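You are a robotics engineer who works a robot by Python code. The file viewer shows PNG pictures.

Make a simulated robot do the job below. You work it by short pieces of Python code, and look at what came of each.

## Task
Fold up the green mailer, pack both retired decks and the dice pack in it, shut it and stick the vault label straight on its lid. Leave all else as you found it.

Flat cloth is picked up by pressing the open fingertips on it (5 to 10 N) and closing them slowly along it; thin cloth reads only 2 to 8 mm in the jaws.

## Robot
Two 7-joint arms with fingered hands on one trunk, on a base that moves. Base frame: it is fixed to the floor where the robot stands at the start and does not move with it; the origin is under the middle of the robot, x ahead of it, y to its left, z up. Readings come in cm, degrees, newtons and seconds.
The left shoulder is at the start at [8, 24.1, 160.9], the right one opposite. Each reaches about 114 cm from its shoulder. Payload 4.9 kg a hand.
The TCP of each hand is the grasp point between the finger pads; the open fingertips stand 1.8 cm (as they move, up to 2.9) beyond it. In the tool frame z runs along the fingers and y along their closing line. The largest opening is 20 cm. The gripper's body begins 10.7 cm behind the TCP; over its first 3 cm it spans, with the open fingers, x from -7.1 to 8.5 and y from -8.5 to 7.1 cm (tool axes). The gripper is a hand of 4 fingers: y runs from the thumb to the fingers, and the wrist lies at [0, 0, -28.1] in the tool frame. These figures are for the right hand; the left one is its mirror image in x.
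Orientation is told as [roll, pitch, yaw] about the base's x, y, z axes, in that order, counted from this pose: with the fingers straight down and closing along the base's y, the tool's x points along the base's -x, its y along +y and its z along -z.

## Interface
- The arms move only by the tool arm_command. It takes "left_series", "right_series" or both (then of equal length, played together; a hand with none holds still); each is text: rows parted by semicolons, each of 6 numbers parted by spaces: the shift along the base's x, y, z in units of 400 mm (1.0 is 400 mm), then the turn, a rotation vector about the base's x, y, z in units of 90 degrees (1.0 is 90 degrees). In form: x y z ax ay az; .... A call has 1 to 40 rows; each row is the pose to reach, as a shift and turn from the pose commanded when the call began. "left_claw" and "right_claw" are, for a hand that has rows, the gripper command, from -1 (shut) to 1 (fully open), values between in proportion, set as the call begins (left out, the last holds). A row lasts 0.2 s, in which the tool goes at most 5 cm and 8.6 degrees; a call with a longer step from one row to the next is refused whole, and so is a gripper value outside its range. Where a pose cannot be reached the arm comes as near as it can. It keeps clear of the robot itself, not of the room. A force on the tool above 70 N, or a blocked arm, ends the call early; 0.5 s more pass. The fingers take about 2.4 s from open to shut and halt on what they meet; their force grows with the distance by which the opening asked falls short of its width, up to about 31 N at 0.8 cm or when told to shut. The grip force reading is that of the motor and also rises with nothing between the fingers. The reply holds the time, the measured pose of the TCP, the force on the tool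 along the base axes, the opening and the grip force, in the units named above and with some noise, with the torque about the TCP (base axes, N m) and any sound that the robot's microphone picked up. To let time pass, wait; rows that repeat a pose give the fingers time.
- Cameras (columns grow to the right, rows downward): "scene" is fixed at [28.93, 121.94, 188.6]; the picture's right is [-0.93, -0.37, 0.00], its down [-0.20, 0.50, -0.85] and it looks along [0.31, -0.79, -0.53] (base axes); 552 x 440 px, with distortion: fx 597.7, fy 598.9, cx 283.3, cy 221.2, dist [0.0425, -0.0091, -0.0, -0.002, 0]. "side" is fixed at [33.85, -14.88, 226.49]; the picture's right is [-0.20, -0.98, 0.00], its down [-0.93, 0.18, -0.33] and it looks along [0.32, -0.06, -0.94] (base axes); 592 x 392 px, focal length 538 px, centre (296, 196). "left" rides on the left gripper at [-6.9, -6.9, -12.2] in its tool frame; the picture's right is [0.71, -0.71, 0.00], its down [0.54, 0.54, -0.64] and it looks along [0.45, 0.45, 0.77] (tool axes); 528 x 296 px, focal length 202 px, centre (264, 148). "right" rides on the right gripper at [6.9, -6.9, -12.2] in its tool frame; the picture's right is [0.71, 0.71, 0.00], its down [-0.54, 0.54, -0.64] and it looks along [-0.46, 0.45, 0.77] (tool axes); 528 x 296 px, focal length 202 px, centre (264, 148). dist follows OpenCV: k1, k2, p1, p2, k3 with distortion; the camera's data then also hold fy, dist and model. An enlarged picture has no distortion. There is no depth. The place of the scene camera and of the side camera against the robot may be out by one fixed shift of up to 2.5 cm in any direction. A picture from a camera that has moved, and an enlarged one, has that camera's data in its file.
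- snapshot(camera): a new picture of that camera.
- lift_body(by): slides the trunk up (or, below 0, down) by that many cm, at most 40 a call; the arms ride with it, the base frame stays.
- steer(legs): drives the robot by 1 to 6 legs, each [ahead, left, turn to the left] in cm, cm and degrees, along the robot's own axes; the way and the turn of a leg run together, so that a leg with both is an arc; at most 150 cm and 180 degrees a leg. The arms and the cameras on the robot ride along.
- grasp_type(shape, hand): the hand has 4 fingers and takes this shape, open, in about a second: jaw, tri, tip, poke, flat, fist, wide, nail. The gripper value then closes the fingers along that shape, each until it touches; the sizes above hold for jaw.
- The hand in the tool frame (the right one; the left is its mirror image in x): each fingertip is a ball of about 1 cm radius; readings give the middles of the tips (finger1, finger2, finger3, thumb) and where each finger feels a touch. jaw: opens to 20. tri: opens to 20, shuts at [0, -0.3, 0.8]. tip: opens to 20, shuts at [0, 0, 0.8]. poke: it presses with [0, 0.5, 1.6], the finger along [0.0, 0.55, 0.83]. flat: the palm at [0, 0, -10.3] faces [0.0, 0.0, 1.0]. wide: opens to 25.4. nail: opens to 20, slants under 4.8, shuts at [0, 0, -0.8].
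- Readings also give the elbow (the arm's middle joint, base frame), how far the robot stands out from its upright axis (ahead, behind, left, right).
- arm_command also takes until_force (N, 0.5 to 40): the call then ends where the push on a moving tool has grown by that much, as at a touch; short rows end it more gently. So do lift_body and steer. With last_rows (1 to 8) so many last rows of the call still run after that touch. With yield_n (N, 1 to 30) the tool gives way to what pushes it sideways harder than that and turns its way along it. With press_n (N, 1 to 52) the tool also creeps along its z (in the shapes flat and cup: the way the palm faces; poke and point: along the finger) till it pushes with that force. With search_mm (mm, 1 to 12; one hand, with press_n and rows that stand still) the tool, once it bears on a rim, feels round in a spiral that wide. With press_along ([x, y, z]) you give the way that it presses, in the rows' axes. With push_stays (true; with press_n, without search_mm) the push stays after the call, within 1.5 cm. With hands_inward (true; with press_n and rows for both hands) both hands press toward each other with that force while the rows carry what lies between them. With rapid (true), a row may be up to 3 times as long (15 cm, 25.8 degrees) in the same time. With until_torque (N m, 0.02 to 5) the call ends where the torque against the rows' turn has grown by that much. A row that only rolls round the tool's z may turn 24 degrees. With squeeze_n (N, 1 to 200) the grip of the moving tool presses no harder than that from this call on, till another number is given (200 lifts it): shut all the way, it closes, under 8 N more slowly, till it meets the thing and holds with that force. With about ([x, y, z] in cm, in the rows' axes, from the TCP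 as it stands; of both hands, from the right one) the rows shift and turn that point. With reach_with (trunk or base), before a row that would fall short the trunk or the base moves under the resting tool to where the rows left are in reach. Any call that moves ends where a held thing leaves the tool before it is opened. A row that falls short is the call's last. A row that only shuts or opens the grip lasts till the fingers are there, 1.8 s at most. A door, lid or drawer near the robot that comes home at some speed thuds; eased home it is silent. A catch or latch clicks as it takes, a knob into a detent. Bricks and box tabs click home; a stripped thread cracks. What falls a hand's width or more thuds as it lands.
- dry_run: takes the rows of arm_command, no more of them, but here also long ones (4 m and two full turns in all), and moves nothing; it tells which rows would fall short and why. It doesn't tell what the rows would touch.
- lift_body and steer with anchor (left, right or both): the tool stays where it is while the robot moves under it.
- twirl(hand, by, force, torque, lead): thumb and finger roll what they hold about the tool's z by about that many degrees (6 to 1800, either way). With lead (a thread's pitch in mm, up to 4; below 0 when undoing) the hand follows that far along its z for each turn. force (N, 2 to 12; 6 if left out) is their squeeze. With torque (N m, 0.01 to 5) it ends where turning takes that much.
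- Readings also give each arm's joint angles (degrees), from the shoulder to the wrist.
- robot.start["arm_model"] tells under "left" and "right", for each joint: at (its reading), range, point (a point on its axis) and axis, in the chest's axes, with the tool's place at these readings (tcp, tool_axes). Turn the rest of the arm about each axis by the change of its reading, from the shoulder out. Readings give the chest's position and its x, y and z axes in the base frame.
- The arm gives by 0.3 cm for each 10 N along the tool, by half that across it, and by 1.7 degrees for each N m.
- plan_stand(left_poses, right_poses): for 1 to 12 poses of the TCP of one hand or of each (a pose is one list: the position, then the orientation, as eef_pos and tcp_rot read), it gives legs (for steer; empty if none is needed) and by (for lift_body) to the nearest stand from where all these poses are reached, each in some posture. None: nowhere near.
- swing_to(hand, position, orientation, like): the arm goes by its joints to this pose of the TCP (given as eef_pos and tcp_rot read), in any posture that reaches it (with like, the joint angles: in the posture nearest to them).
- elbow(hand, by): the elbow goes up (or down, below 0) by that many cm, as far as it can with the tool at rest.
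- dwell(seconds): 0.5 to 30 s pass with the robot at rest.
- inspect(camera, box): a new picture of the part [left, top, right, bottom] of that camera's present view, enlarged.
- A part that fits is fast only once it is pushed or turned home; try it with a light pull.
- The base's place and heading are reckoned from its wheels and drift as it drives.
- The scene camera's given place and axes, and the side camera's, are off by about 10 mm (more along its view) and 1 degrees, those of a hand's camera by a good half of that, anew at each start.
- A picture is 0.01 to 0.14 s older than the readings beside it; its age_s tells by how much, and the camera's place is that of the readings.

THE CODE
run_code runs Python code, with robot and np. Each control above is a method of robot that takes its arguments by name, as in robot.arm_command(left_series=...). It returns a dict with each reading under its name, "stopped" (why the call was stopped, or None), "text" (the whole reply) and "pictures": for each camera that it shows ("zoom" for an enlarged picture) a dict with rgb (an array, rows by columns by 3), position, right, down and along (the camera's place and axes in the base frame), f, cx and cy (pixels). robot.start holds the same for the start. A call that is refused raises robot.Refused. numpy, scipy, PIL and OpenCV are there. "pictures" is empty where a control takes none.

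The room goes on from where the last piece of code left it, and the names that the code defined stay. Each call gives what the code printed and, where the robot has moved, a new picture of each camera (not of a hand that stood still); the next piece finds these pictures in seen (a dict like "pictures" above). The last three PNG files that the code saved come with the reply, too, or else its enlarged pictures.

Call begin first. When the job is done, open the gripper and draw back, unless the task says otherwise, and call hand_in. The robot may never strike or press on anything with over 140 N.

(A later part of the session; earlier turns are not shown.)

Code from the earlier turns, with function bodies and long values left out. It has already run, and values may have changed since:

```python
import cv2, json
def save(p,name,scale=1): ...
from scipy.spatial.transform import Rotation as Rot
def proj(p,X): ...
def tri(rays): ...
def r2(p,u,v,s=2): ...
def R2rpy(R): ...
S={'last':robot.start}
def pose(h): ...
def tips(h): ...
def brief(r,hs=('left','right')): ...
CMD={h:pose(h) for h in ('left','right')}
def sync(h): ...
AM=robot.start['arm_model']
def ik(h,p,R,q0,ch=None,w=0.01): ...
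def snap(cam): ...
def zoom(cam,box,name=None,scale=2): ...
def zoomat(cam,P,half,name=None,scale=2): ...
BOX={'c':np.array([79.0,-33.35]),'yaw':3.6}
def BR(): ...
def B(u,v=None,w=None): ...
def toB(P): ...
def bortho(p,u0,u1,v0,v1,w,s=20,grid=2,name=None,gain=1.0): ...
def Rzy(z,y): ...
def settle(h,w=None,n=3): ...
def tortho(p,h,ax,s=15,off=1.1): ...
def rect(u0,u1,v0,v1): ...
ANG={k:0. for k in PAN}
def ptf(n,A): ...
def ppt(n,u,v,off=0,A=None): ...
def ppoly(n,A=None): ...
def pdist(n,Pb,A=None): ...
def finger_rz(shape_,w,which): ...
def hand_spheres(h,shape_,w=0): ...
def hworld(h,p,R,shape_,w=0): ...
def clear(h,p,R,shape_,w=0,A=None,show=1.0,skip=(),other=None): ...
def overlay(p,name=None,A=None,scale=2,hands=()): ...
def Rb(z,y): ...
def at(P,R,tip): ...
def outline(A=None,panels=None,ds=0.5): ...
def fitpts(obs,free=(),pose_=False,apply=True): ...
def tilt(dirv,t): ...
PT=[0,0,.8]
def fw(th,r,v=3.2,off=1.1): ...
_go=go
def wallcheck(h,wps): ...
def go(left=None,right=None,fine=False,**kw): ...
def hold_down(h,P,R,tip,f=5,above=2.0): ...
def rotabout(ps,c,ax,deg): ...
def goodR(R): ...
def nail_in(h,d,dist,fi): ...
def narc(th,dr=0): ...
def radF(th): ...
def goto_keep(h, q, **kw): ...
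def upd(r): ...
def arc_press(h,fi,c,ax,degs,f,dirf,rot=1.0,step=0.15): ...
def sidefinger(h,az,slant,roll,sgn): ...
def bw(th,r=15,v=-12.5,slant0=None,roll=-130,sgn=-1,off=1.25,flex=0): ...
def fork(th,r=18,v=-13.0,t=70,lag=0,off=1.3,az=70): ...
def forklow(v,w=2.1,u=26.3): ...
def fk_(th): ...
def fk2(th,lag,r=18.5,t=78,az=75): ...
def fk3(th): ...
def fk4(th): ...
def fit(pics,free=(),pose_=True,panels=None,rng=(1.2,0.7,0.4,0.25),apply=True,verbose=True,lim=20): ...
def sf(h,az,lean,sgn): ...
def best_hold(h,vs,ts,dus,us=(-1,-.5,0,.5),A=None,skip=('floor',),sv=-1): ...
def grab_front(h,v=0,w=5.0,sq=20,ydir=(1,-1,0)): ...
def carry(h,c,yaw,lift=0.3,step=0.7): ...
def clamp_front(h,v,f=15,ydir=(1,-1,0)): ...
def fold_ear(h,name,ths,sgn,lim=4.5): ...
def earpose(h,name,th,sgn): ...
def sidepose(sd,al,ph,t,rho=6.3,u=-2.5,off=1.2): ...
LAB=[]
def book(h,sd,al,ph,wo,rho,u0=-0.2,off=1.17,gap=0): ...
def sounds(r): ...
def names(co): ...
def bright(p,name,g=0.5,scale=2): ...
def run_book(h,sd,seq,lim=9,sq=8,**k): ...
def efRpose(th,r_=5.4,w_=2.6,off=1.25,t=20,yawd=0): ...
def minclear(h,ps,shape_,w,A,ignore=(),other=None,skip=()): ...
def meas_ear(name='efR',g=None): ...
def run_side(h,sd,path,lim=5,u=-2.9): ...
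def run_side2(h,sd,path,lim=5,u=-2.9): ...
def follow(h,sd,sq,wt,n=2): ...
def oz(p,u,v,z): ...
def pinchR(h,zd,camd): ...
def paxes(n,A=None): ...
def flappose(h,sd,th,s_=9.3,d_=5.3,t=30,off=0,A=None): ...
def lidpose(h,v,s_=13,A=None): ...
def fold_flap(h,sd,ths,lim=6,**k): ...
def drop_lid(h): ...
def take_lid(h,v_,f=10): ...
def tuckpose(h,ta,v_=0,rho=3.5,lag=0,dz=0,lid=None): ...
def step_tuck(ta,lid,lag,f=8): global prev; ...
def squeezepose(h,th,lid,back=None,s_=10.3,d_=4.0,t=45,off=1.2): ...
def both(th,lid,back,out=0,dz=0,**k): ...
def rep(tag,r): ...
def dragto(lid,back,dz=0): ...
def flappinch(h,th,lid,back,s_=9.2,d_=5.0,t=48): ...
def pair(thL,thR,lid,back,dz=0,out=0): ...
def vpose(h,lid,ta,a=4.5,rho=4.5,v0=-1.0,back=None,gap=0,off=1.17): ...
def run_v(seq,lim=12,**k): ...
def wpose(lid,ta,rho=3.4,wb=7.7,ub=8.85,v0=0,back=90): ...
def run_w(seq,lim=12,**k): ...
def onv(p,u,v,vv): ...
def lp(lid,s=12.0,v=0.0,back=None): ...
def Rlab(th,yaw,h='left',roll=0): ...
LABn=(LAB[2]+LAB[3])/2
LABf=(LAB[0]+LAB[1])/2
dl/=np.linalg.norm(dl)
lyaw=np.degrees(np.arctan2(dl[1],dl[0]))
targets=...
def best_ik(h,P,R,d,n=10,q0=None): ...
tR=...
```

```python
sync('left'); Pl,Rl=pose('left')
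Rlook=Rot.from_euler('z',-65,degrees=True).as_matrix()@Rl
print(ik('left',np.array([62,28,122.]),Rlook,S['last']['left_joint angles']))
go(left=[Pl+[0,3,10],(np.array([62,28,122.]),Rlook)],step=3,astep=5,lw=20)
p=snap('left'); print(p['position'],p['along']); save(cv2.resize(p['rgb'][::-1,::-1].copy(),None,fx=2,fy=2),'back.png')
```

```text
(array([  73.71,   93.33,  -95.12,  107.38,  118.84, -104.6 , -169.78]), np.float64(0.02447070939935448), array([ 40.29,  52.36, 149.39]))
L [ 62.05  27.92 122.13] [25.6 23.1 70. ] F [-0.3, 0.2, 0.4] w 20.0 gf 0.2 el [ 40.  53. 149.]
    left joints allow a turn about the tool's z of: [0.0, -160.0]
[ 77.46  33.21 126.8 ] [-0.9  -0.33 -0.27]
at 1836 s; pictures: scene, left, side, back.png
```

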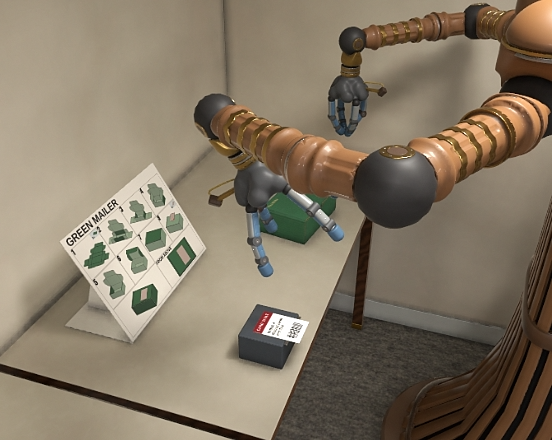

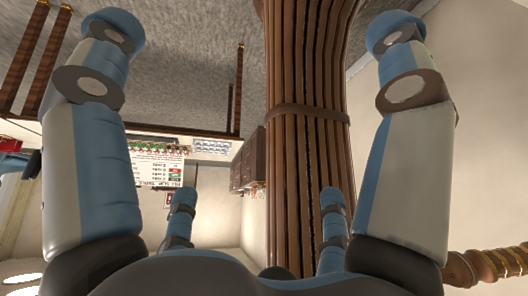

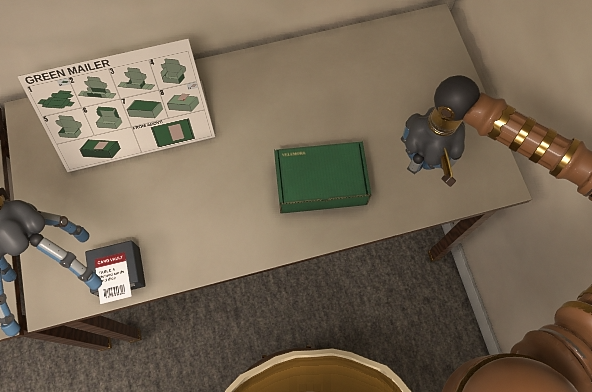

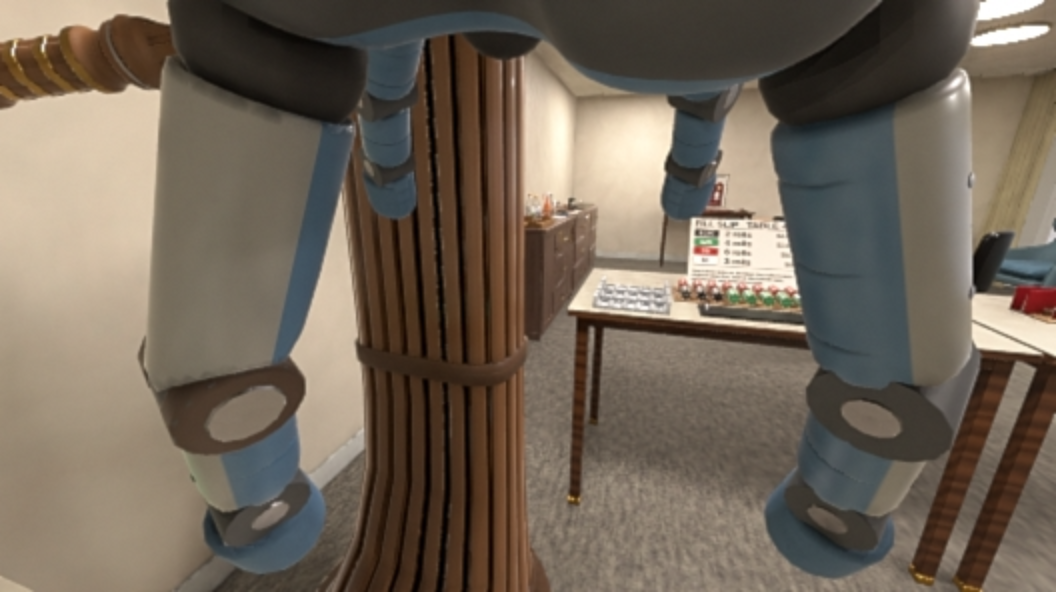

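```python
for a,b in [(574,502),(922,582),(968,590),(595,424)]:
    print(oz(p,1055-a,591-b,0))
for z in (84,75):
    print(z,[oz(p,1055-a,591-b,z).round(0) for a,b in [(568,310),(800,335),(1000,352)]])
```

```text
[-58.44   4.76   0.  ]
[-65.15 120.93   0.  ]
[-66.96 133.53  -0.  ]
[-116.85    2.09    0.  ]
84 [array([-53.,   1.,  84.]), array([-54.,  70.,  84.]), array([-59., 117.,  84.])]
75 [array([-80.,  -6.,  75.]), array([-82.,  78.,  75.]), array([-88., 135.,  75.])]
at 1836 s; pictures: none, as the robot has not moved
```

```python
go(left=[(np.array([68,15,122.]),Rl)],right=[pose('right')[0]+[0,5,14]],step=3,astep=6,lw=8)
r=upd(robot.steer(legs=[[-32,31,0]])); print(r['text'][-420:])
r=upd(robot.lift_body(by=-8)); sync('left'); sync('right'); brief(r,('left','right'))
print(r['left_joint angles'])
```

```text
L [ 68.12  15.25 121.72] [ 25.9  22.8 134.7] F [-0.5, -0.8, 0.3] w 7.87 gf 0.0 el [ 35.  54. 147.]
R [ 76.23 -48.11 122.92] [  0.1   0.1 -49.5] F [0.0, -0.2, 0.0] w 0.63 gf 0.0 el [ 46. -77. 148.]
    left joints allow a turn about the tool's z of: [70.0, -160.0] | right joints allow a turn about the tool's z of: [160.0, -180.0]
, 0.81], [-0.04, 1.28, 0.82], [-1.27, 0.0, 0.75], [-0.03, -1.32, 0.78]]
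right_joint angles: [65.3, 88.8, -85.1, 115.0, 90.8, -94.7, 9.3]
right_elbow: [14.9, -46.73, 147.68]
trunk travel left (down, up): [-50.0, 34.0]
robot x, y, heading: [-15.63, 16.15, 0.3]
stands out: [68.2, 30.0, 75.2, 71.2]
chest position: [-15.18, 15.94, 148.21]
chest axes: [[1.0, 0.0036, -0.0049], [-0.0036, 1.0, 0.0009], [0.0049, -0.0009, 1.0]]
L [ 36.19  45.31 113.82] [ 25.9  23.  134.7] F [-0.7, -0.6, -0.2] w 7.96 gf 0.1 el [  3.  84. 139.]
R [ 44.84 -17.84 115.01] [  0.1   0.1 -49.3] F [-0.5, 0.2, 0.5] w 0.63 gf 0.0 el [ 15. -47. 140.]
[80.9, 89.2, -93.6, 120.4, 117.4, -69.7, -107.4]
at 1843 s; pictures: scene, right, left, side
```

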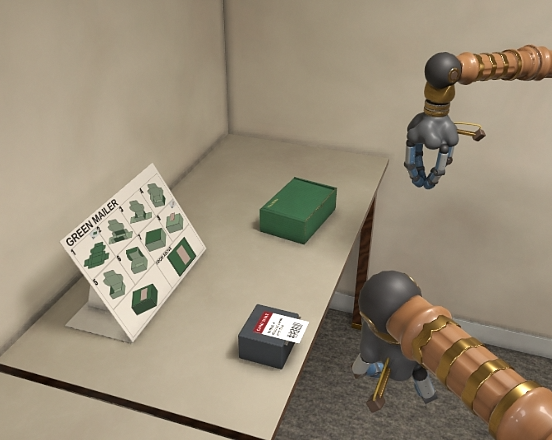

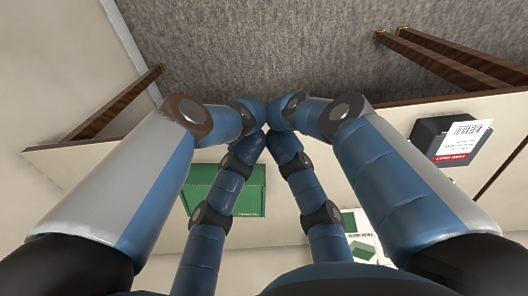

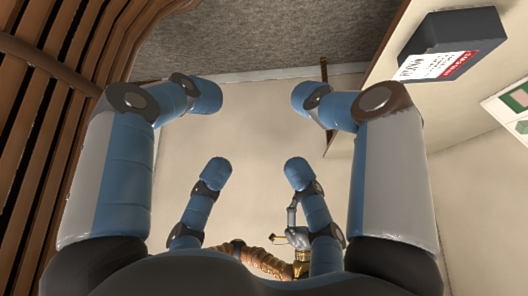

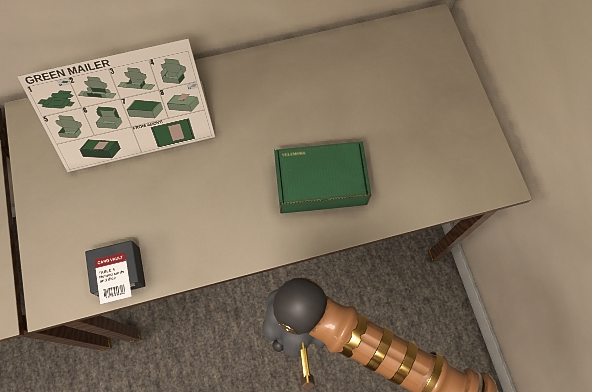

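```python
r=upd(robot.lift_body(by=-9)); sync('left'); sync('right')
Ppre=at(LABn-dl*7+[0,0,9],Rlab(25,lyaw),PT)
q,e,el=ik('left',*Ppre,[20,70,-128,100,-20,-90,-105]); print(q,e,el)
r=upd(robot.swing_to(hand='left',position=[float(x) for x in Ppre[0]],orientation=[float(x) for x in R2rpy(Ppre[1])],like=[float(x) for x in q])); sync('left'); brief(r,('left',)); print(r['left_joint angles'],r['chest position'])
```

```text
[  34.55   84.14 -115.14  129.84    6.04  -94.14 -116.47] 0.013311228950237916 [ 30.41  62.76 124.84]
L [ 53.27  24.36 100.95] [-56.6 -39.8  70.2] F [-0.7, 0.5, -0.7] w 8.01 gf 0.1 el [ 30.  63. 125.]
[34.8, 84.8, -115.7, 131.0, 6.0, -95.0, -115.4] [-15.33, 15.96, 131.28]
at 1849 s; pictures: scene, right, left, side
```

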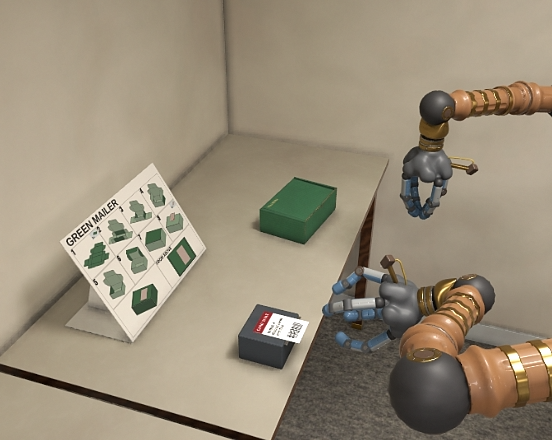

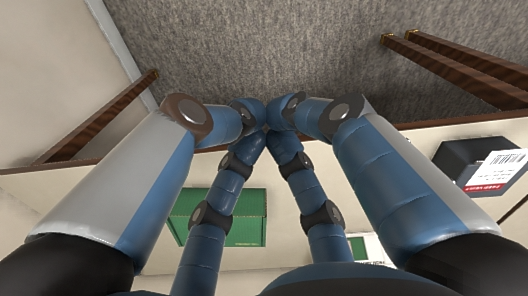

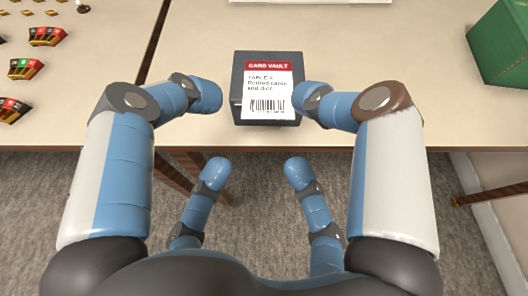

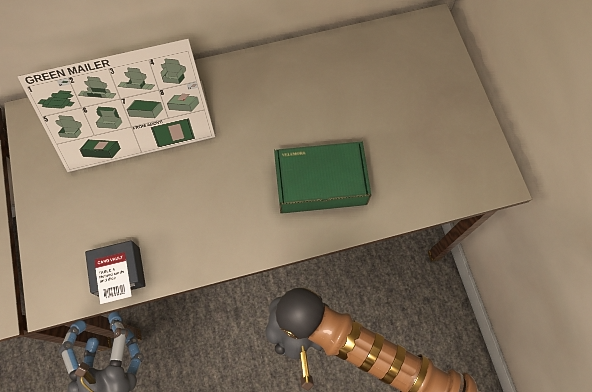

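```python
go(left=[Ppre],lw=12,hold=6,fine=True)
LC=(LABn+LABf)/2
pa=zoomat('left',LC,11,'la')
P2=at(LABn-dl*6+[0,0,-2],Rlab(0,lyaw),PT)
print(ik('left',*P2,S['last']['left_joint angles']))
print(clear('left',*P2,'jaw',12,show=3))
go(left=[P2],step=1.5,astep=4,fine=True); print(S['last']['left_joint angles'])
pb=zoomat('left',LC,9,'lb')
for p in (pa,pb): print([ (2*proj(p,L)+.5).round(0) for L in LAB[:4]])
```

```text
L [ 53.35  24.16 100.95] [-56.5 -39.9  69.5] F [0.2, 0.0, -0.3] w 11.96 gf 0.1 el [ 30.  63. 126.]
    left_mean force: [-0.09, 0.04, 0.18] | right_mean force: [0.11, 0.04, -0.24] | left joints allow a turn about the tool's z of: [100.0, -360.0]
(array([  24.81,   72.66, -137.25,  109.29,  -28.72, -103.87,  -99.62]), np.float64(0.015223836805455278), array([ 31.06,  55.55, 114.97]))
[]
L [54.48 24.39 89.61] [-90.1 -44.7  93.2] F [0.3, 0.3, -0.2] w 11.96 gf 0.1 el [ 25.  60. 109.]
    left joints allow a turn about the tool's z of: [90.0, -320.0]
[35.8, 62.7, -130.7, 110.3, -40.8, -95.7, -112.5]
[array([701.,  98.]), array([361.,  95.]), array([329., 535.]), array([726., 536.])]
[array([725., 200.]), array([345., 198.]), array([254., 438.]), array([796., 439.])]
at 1856 s; pictures: scene, left, side, la.png, lb.png
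```

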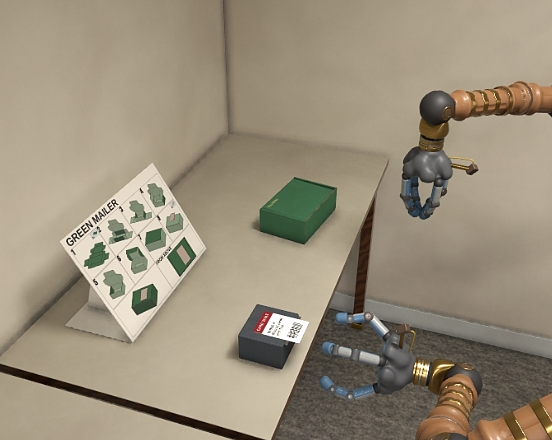

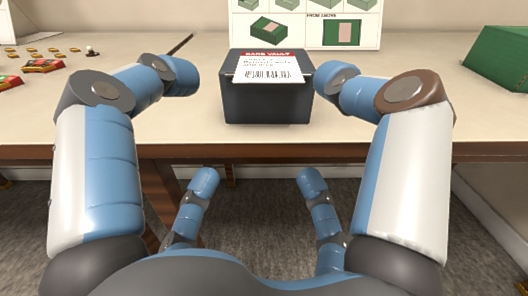

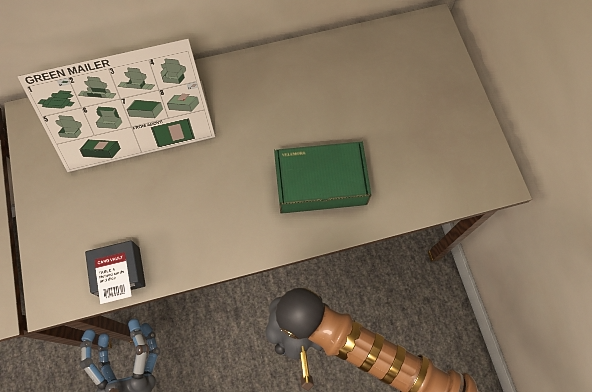

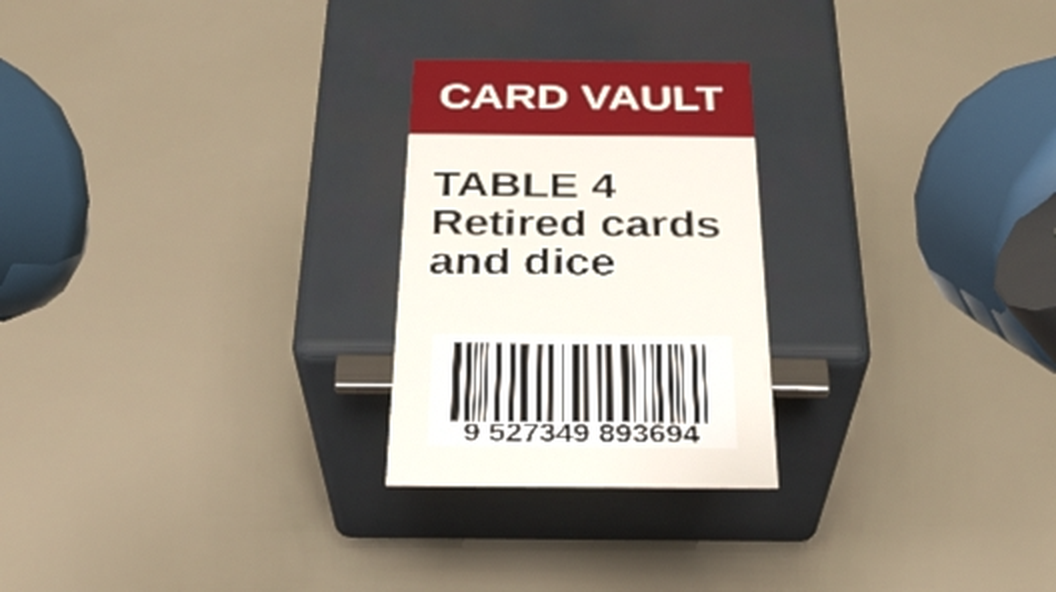

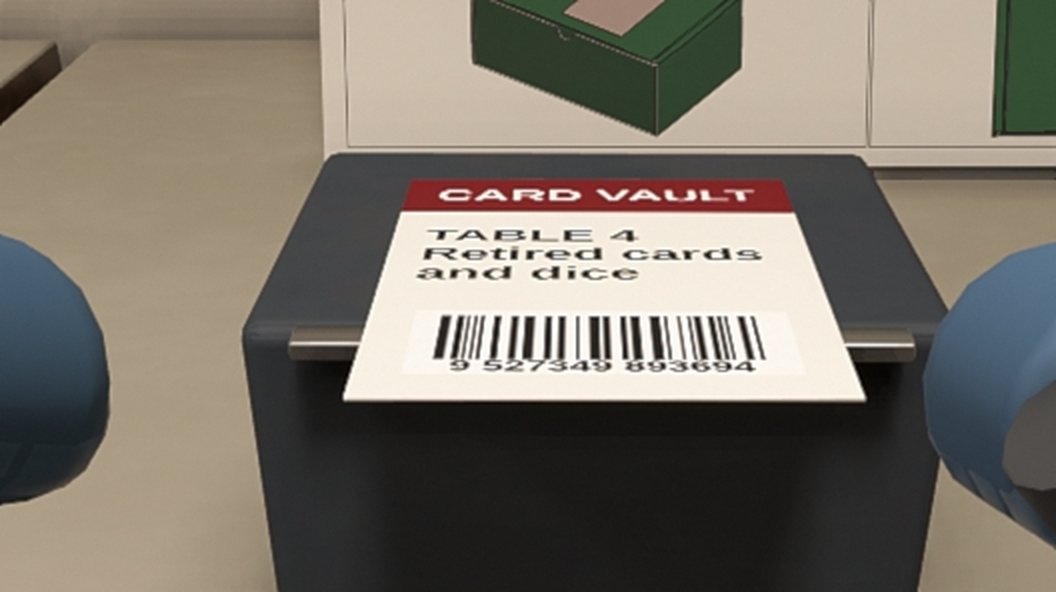

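```python
A_=[(750,63),(415,59),(385,487),(779,489),(828,393),(335,390)]
B_=[(782,180),(411,179),(342,401),(866,402),(915,347),(289,346)]
L2=[]
for a,b in zip(A_,B_):
    t=tri([r2(pa,*a),r2(pb,*b)]); print(t); L2.append(t[0] if isinstance(t,tuple) else t)
L2=np.array(L2)
n2=(L2[2]+L2[3])/2; f2=(L2[0]+L2[1])/2; print(n2,f2,np.linalg.norm(f2-n2),np.linalg.norm(L2[2]-L2[3]),np.linalg.norm(L2[0]-L2[1]))
d2=f2-n2; d2[2]=0; d2/=np.linalg.norm(d2); yaw2=np.degrees(np.arctan2(d2[1],d2[0])); print(yaw2, np.degrees(np.arctan2(*(L2[2]-L2[3])[[0,1]]*[-1,1])), 'lip',((L2[4]+L2[5])/2-n2)@d2)
print(np.array(L2[:4])-np.array(LAB[:4]))
```

```text
(array([73.65, 20.28, 91.7 ]), [0.047481214308026716, 0.047481214308017904])
(array([73.35, 27.88, 91.67]), [0.0372872194982366, 0.03728721949824168])
(array([61.91, 27.48, 91.73]), [0.042168119424383595, 0.04216811942439189])
(array([62.26, 19.84, 91.75]), [0.02849777189765537, 0.028497771897647933])
(array([64.64, 18.79, 91.68]), [0.034488794508594454, 0.03448879450859826])
(array([64.19, 28.7 , 91.65]), [0.04971074969269924, 0.04971074969268988])
[62.08 23.66 91.74] [73.5  24.08 91.68] 11.42585461227616 7.653877085222117 7.611117889285022
2.1161498514961616 2.632818216986861 lip 2.335345850576629
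[[ 1.02 -1.15  0.11]
 [ 1.07 -1.17  0.09]
 [ 1.08 -1.04  0.12]
 [ 1.03 -1.05  0.13]]
at 1856 s; pictures: none, as the robot has not moved
```

```python
yaw2=2.4; d2=np.array([np.cos(np.radians(yaw2)),np.sin(np.radians(yaw2)),0]); n2[2]=91.70
Rp=Rlab(0,yaw2)
go(left=[at(n2-d2*3,Rp,PT)],lw=4,step=1,hold=5,fine=True)
go(left=[at(n2+d2*1.1,Rp,PT)],step=0.4,until_force=4,fine=True)
print(tips('left')-n2, S['last']['left_joint angles'])
DR=np.array([1.05,-1.1,0.1])
zoomat('left',n2+d2*2,7,'l'); zoomat('scene',n2-DR,10,'sc'); zoomat('side',n2-DR,10,'sd')
```

```text
L [58.16 23.42 91.67] [-89.9 -45.2  92.4] F [-0.1, 0.1, -0.3] w 3.9 gf 0.1 el [ 26.  60. 110.]
    left_mean force: [0.15, 0.04, 0.09] | right_mean force: [0.1, -0.11, 0.12] | left joints allow a turn about the tool's z of: [90.0, -330.0]
L [62.52 23.83 91.76] [-90.4 -45.1  92.6] F [-0.9, 0.2, 0.2] w 3.95 gf 0.1 el [ 27.  59. 111.]
    left joints allow a turn about the tool's z of: [90.0, -330.0]
[[ 0.99  2.09  2.22]
 [ 1.02  2.08 -1.89]
 [ 1.27 -2.15 -1.94]
 [ 1.13 -2.05  2.35]] [33.1, 65.6, -123.7, 103.2, -35.4, -87.2, -111.5]
at 1863 s; pictures: scene, left, side, l.png, sc.png, sd.png
```

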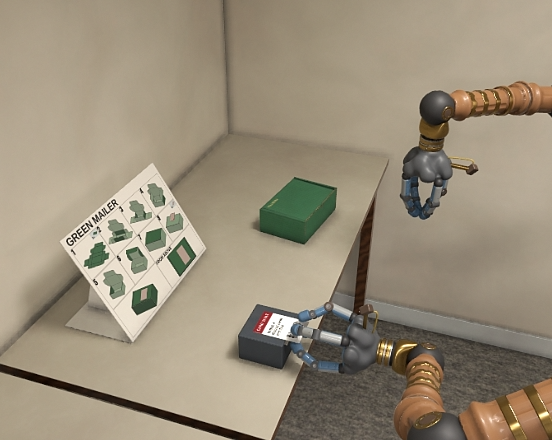

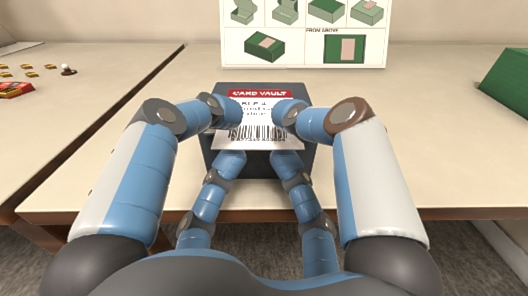

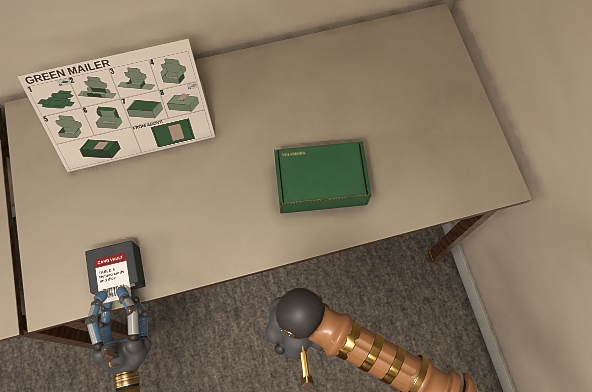

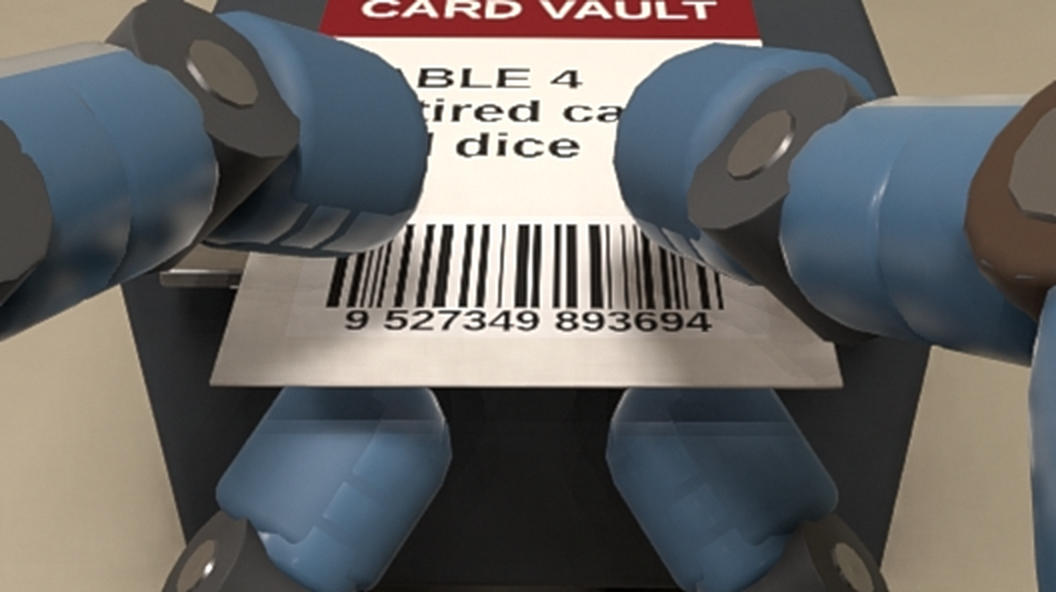

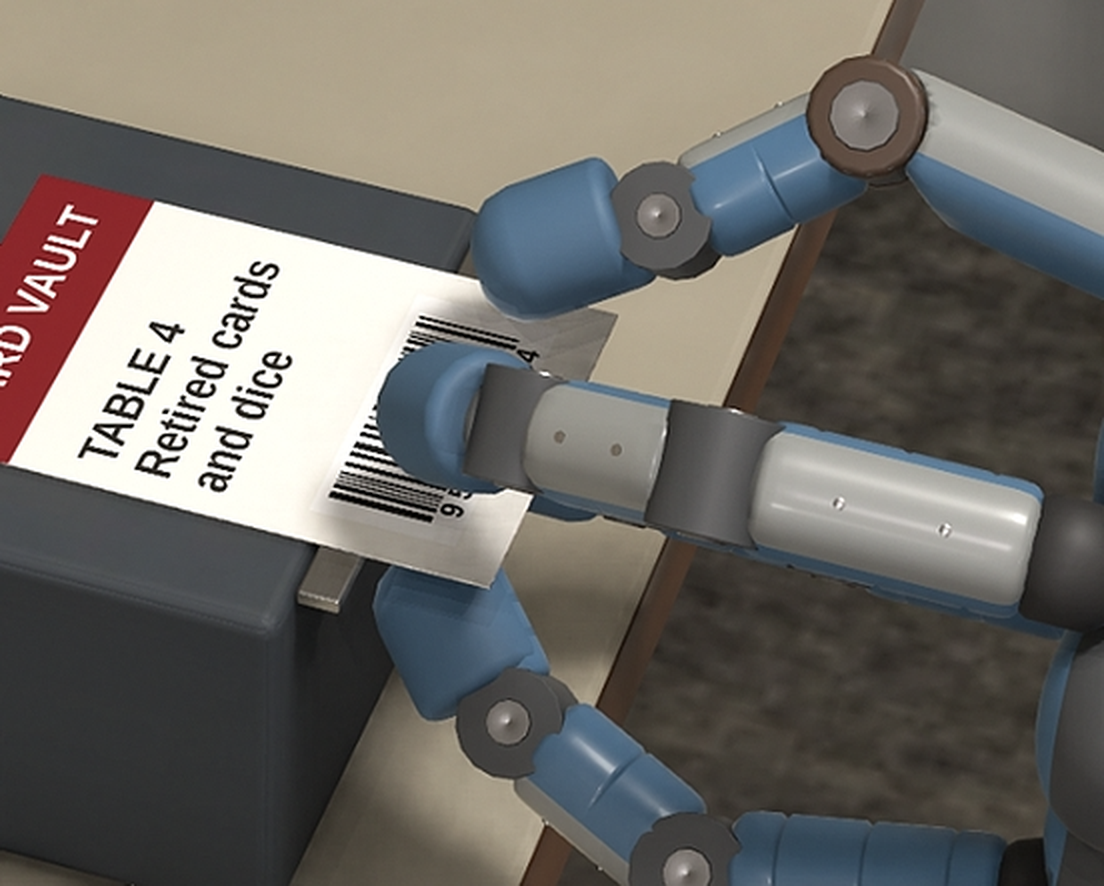

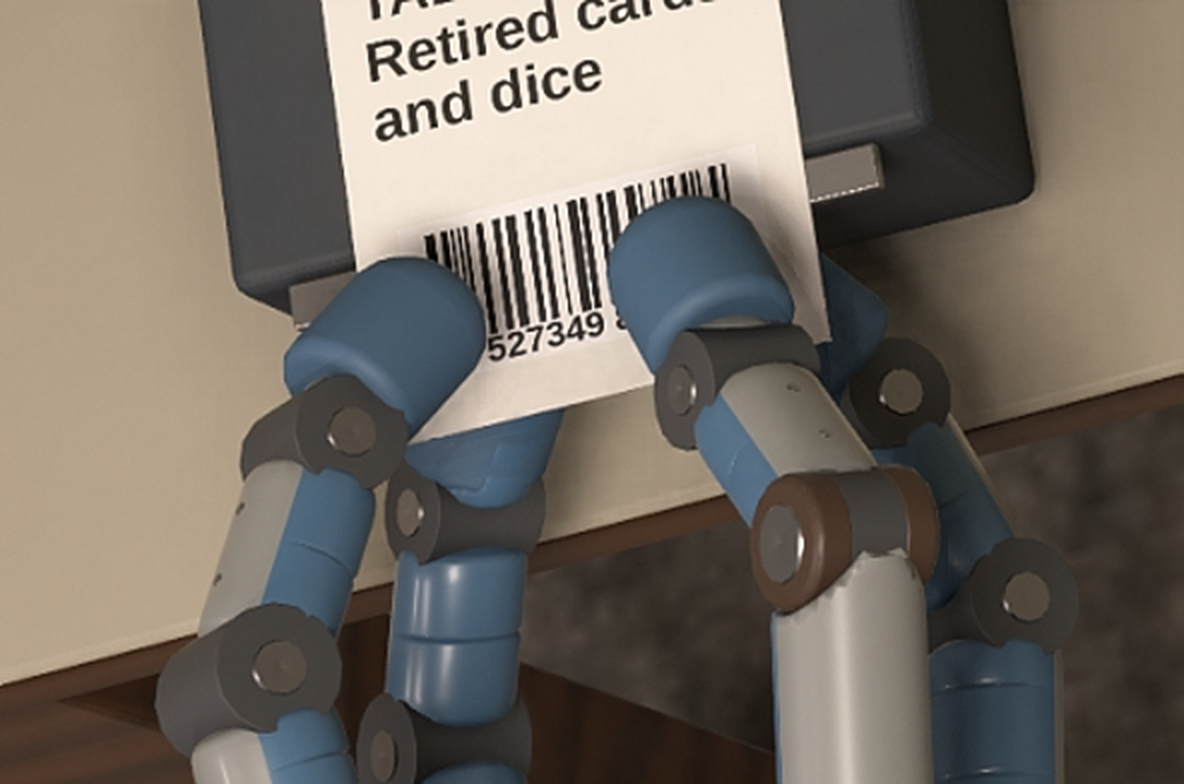

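```python
def avgpose(h,n=6):
    Ps=[];Rs=[];Ts=[]
    for i in range(n):
        upd(robot.dwell(seconds=0.5)); P,R=pose(h); Ps.append(P);Rs.append(R);Ts.append(tips(h))
    return np.mean(Ps,0),Rot.from_matrix(np.array(Rs)).mean().as_matrix(),np.mean(Ts,0)
P,R,T=avgpose('left'); print(P,R2rpy(R),T.mean(0)-n2)
err=(n2+d2*1.15)-T.mean(0); print(err)
if np.linalg.norm(err)>0.07:
    sync('left'); c0=CMD['left']; _go(left=[(c0[0]+err,c0[1])],step=0.2,hold=2,quiet=True)
    P,R,T=avgpose('left',4); print(T.mean(0)-n2)
r=go(left=[(None,None)],lw=2.0,hold=4,squeeze_n=12)
r=go(left=[(None,None)],lw=0,hold=6,squeeze_n=12)
print(r['left_fingertips'],r.get('left_touch'),r.get('left_mean force'))
zoomat('left',n2+d2*2,7,'l'); zoomat('scene',n2-DR+d2*3,10,'sc')
```

```text
[62.41 23.63 91.87] [-89.6 -45.   92. ] [ 1.11 -0.02  0.19]
[ 0.04  0.06 -0.19]
[ 1.1   0.05 -0.1 ]
L [62.4  23.7  91.59] [-89.6 -45.   92. ] F [0.9, 0.1, 0.1] w 2.06 gf 0.0 el [ 27.  59. 111.]
    left_mean force: [-0.2, -0.05, 0.02] | right_mean force: [0.13, -0.18, 0.05] | left joints allow a turn about the tool's z of: [90.0, -330.0]
L [62.47 23.71 91.54] [-89.6 -45.   92. ] F [1.9, 0.2, 0.1] w 0.38 gf 12.3 el [ 27.  59. 111.]
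    left_mean force: [0.83, -0.35, 0.17] | left_touch: [[-0.72, 0.13, 0.82], [-0.13, 0.52, 0.8], [0.61, -0.1, 0.75], [0.16, -0.59, 0.84]] | right_mean force: [0.07, -0.07, 0.18] | left joints allow a turn about the tool's z of: [90.0, -330.0]
[[-1.2, -0.06, 0.79], [-0.06, 1.04, 0.81], [1.13, -0.05, 0.77], [-0.01, -1.11, 0.78]] [[-0.72, 0.13, 0.82], [-0.13, 0.52, 0.8], [0.61, -0.1, 0.75], [0.16, -0.59, 0.84]] [0.83, -0.35, 0.17]
at 1873 s; pictures: scene, left, side, l.png, sc.png
```

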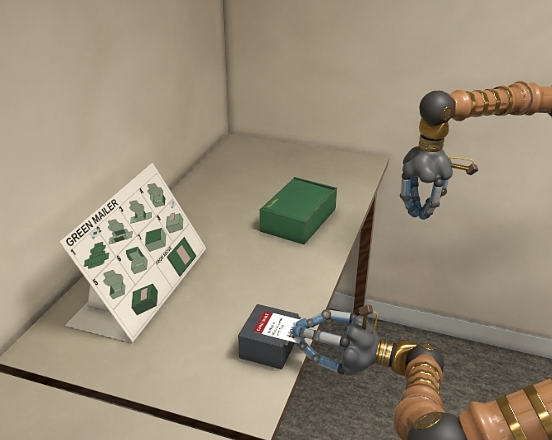

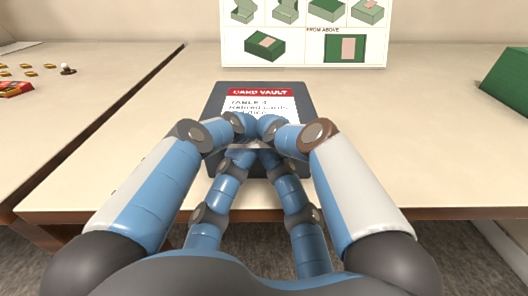

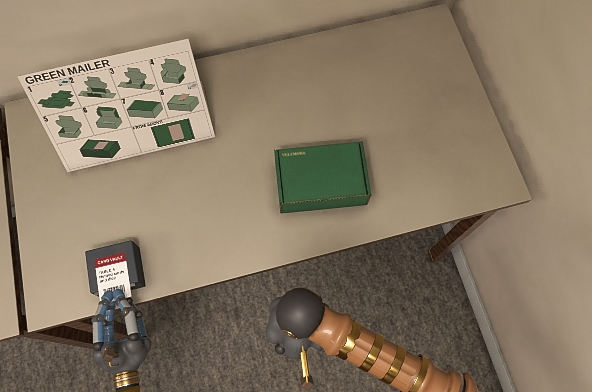

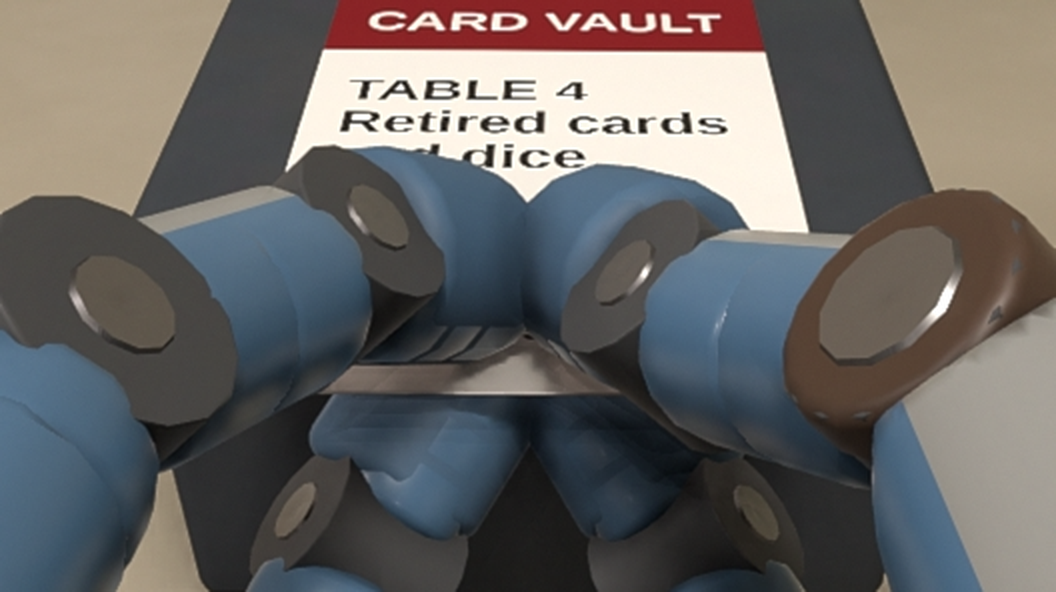

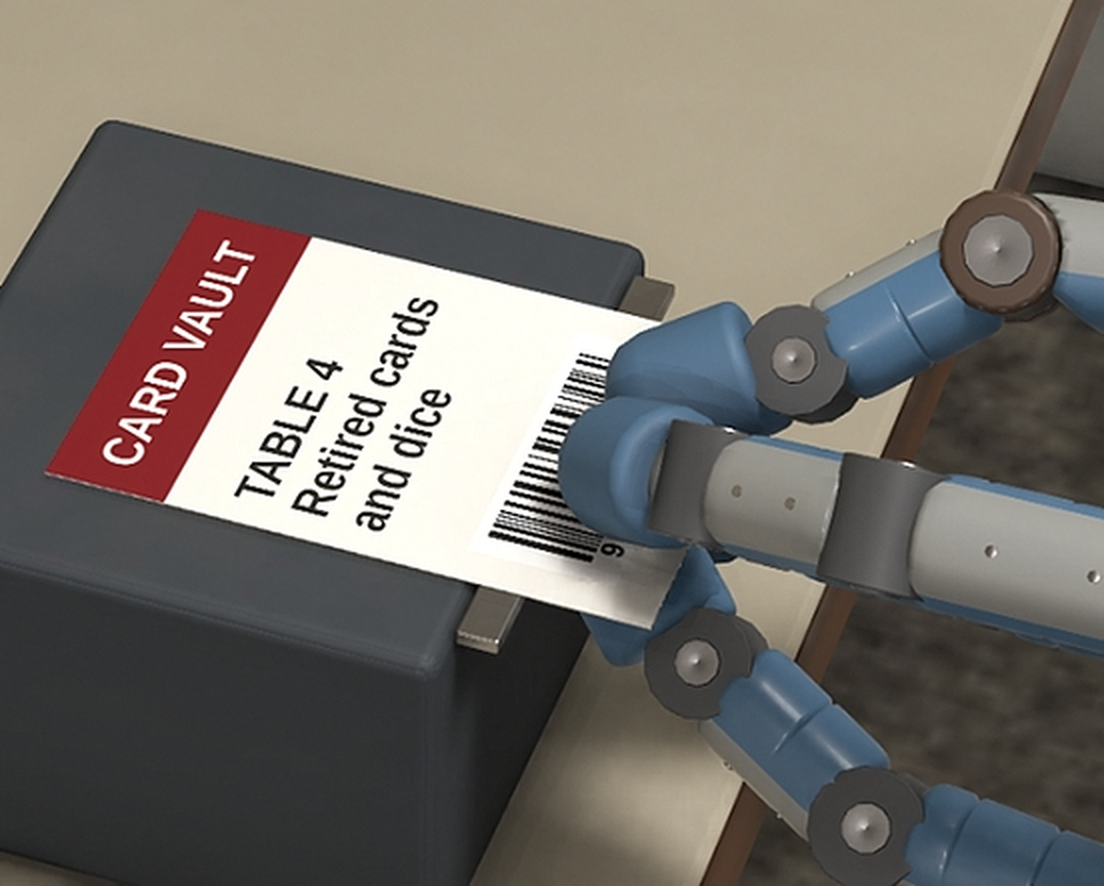

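```python
c0=CMD['left']
for s,z in [(0.5,0.15),(1.2,0.3),(2.5,0.6)]:
    r=go(left=[(c0[0]-d2*s+[0,0,z],c0[1])],step=0.15,until_force=7,hold=3,quiet=True)
    print(s,pose('left')[0],r['left_mean force'],r['left_gripper_width'],r['left_finger_force'],sounds(r))
    if r.get('stopped'): break
zoomat('left',n2+d2*3,9,'l'); zoomat('scene',n2-DR+d2*3,11,'sc')
```

```text
0.5 [61.87 23.7  91.69] [-0.17, -0.24, -0.1] 0.38 11.5 []
1.2 [61.43 23.65 91.67] [-0.21, -0.1, 0.11] 0.38 12.0 []
2.5 [59.77 23.61 92.24] [-0.03, -0.06, -0.08] 0.38 11.9 []
at 1880 s; pictures: scene, left, side, l.png, sc.png
```

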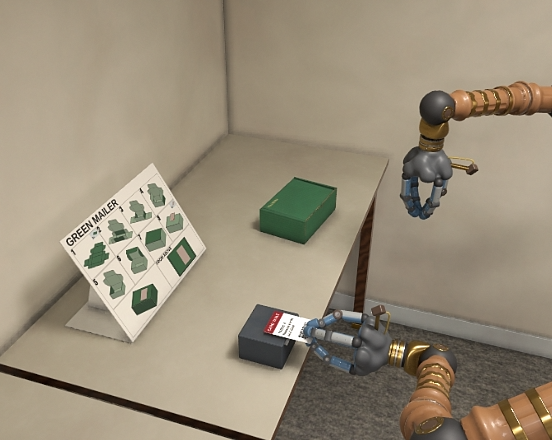

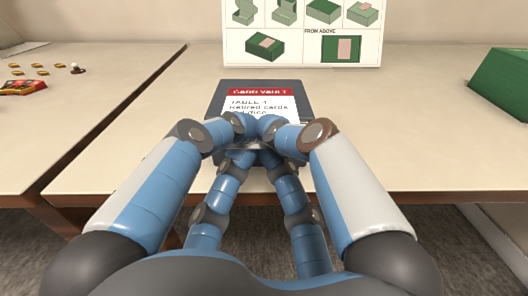

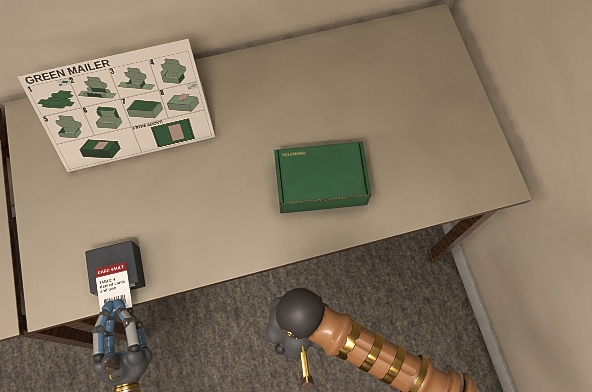

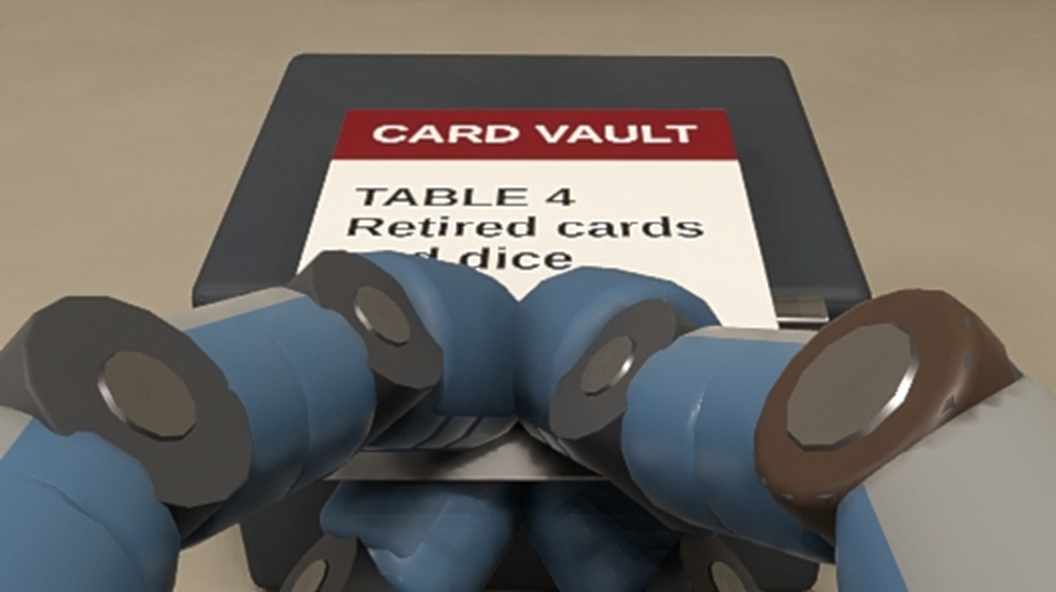

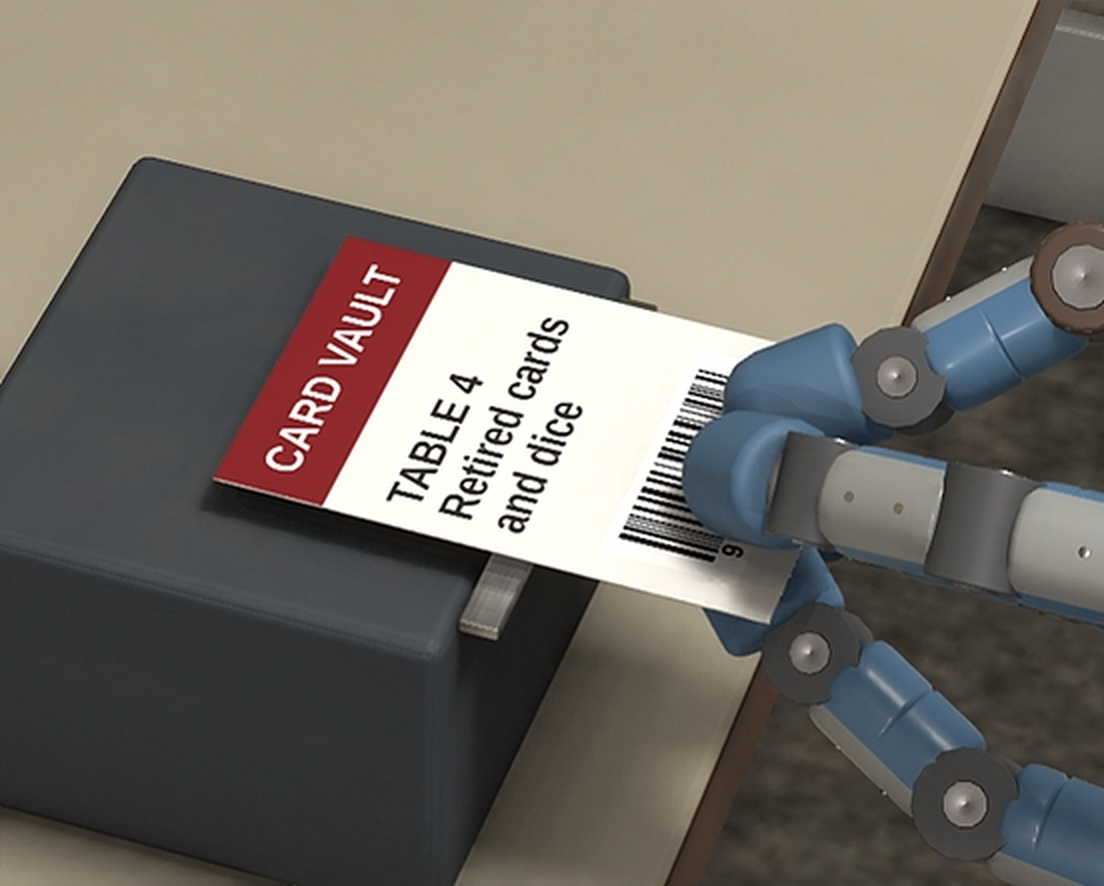

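```python
Hm=cv2.getPerspectiveTransform(np.float32([(339,498),(668,423),(721,598),(401,673)]),np.float32([(7.84,12.02),(7.84,-12.02),(-7.84,-12.02),(-7.84,12.02)]))
lc=cv2.perspectiveTransform(np.float32([[(487,490),(592,466),(631,594),(528,619)]]),Hm)[0]; print(lc,lc.mean(0))
sync('left'); sync('right'); c0=CMD['left']
go(left=[(c0[0]+[0,0,5],c0[1])],step=0.7)
go(left=[(c0[0]+[0,0,15],Rlab(10,0))],right=[pose('right')[0]+[0,0,12]],step=1.5,astep=2)
r=upd(robot.steer(legs=[[8,-30,0],[15,0,0]])); sync('left'); sync('right'); brief(r,('left','right')); print(r['robot x, y, heading'],r['chest position'],r['left_joint angles'])
```

```text
[[ 5.74  1.85]
 [ 5.74 -5.86]
 [-5.7  -5.76]
 [-5.78  1.98]] [ 0.   -1.95]
L [59.93 23.59 97.27] [-89.5 -45.   91.9] F [0.9, 0.4, 0.4] w 0.38 gf 12.2 el [ 28.  61. 113.]
    left_touch: [[-0.6, 0.12, 0.75], [0.04, 0.54, 0.79], [0.59, -0.13, 0.78], [0.05, -0.65, 0.89]] | left joints allow a turn about the tool's z of: [90.0, -340.0]
L [ 59.66  23.52 107.21] [-76.1 -44.2  80.6] F [0.0, -0.2, 0.2] w 0.34 gf 12.1 el [ 28.  64. 119.]
R [ 45.   -17.93 117.58] [  0.1   0.1 -49.3] F [0.6, -0.4, -0.5] w 0.63 gf 0.1 el [ 15. -46. 139.]
    left_touch: [[-0.55, 0.12, 0.74], [0.08, 0.44, 0.73], [0.43, -0.05, 0.87], [0.07, -0.59, 0.83]] | left joints allow a turn about the tool's z of: [90.0, -360.0] | right joints allow a turn about the tool's z of: [170.0, -180.0]
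L [ 82.83  -5.99 107.11] [-76.1 -44.2  80.6] F [0.3, -0.1, 0.5] w 0.3 gf 12.0 el [ 51.  35. 120.]
R [ 68.1  -47.45 117.69] [  0.1   0.1 -49.3] F [0.6, 0.4, -0.5] w 0.63 gf 0.0 el [ 38. -76. 139.]
    left_touch: [[-0.5, 0.07, 0.79], [0.07, 0.51, 0.78], [0.51, -0.12, 0.74], [0.04, -0.54, 0.81]]
[6.95, -13.43, -0.1] [7.83, -13.62, 131.12] [38.6, 76.8, -109.9, 125.4, -12.8, -89.5, -127.0]
at 1888 s; pictures: scene, right, left, side
```

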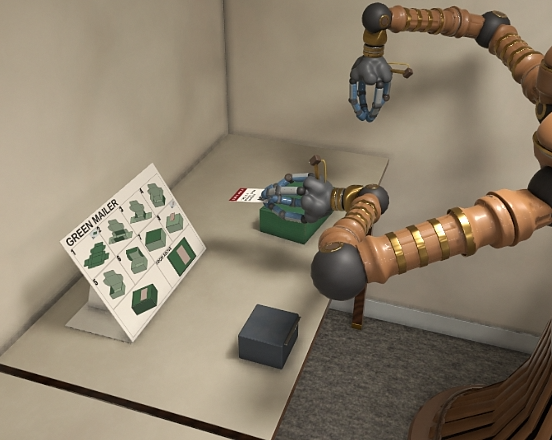

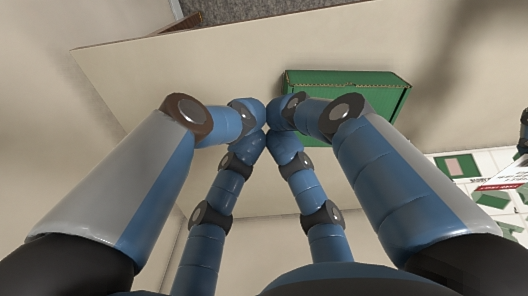

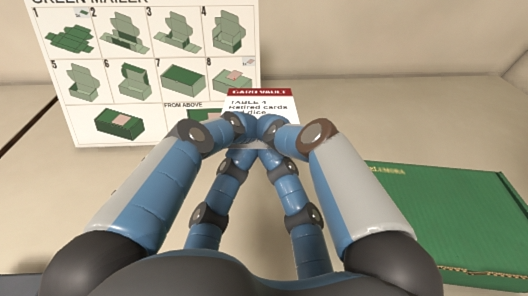

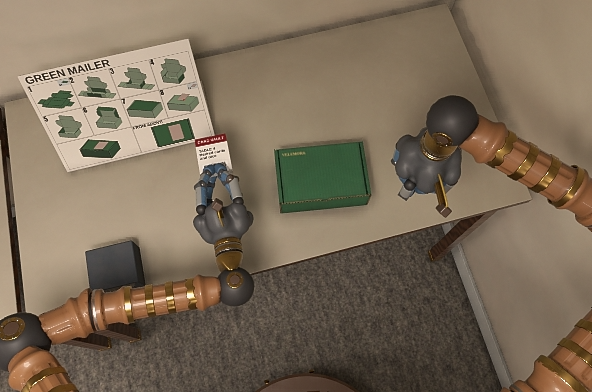

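```python
ANG.update(back=90,lid=91,tuck=88,front=90)
ps=zoomat('side',B(0,0,6),18); pc=zoomat('scene',B(0,0,6),18)
fit([ps],panels=['front','back','sideL','sideR','spL','spR','floor'])
BOXW=dict(c=BOX['c'].copy(),yaw=BOX['yaw']); overlay(ps,'ovs')
Rv=pinchR('right',np.array([0,0,-1.]),np.array([-1.,0,0]))
go(right=[(B(-8,-6,24),Rv),(B(-6,0,17),Rv)],rw=20,step=2,fine=True,hold=3)
pr=snap('right')
fit([pr],panels=['front','back','sideL','sideR','spL','spR','floor'],rng=(2,1.2,0.7,0.4,0.25)); overlay(pr,'ovr')
print(BOX,BOXW)
```

```text
fit c [ 83.94 -31.89] yaw -5.27 {} n 409 med 0.083 {'spR': 31, 'spL': 31, 'sideR': 45, 'floor': 77, 'back': 61, 'front': 120, 'sideL': 44}
R [ 78.02 -31.3  100.81] [ -0.1  -0.2 -50.4] F [-0.3, 0.0, -0.3] w 19.9 gf 0.0 el [ 52. -64. 131.]
    left_mean force: [0.05, 0.01, 0.04] | left_touch: [[-0.53, 0.05, 0.82], [-0.04, 0.51, 0.77], [0.48, -0.15, 0.75], [0.12, -0.5, 0.76]] | right_mean force: [0.35, 0.05, -0.13] | right joints allow a turn about the tool's z of: [150.0, -180.0]
fit c [ 83.96 -32.7 ] yaw -5.75 {} n 363 med 0.108 {'spR': 30, 'spL': 31, 'sideR': 44, 'floor': 49, 'back': 46, 'front': 118, 'sideL': 45}
{'c': array([ 83.96, -32.7 ]), 'yaw': -5.749075075254913} {'c': array([ 83.94, -31.89]), 'yaw': -5.269662174996416}
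at 1894 s; pictures: scene, right, side, ovs.png, ovr.png
```

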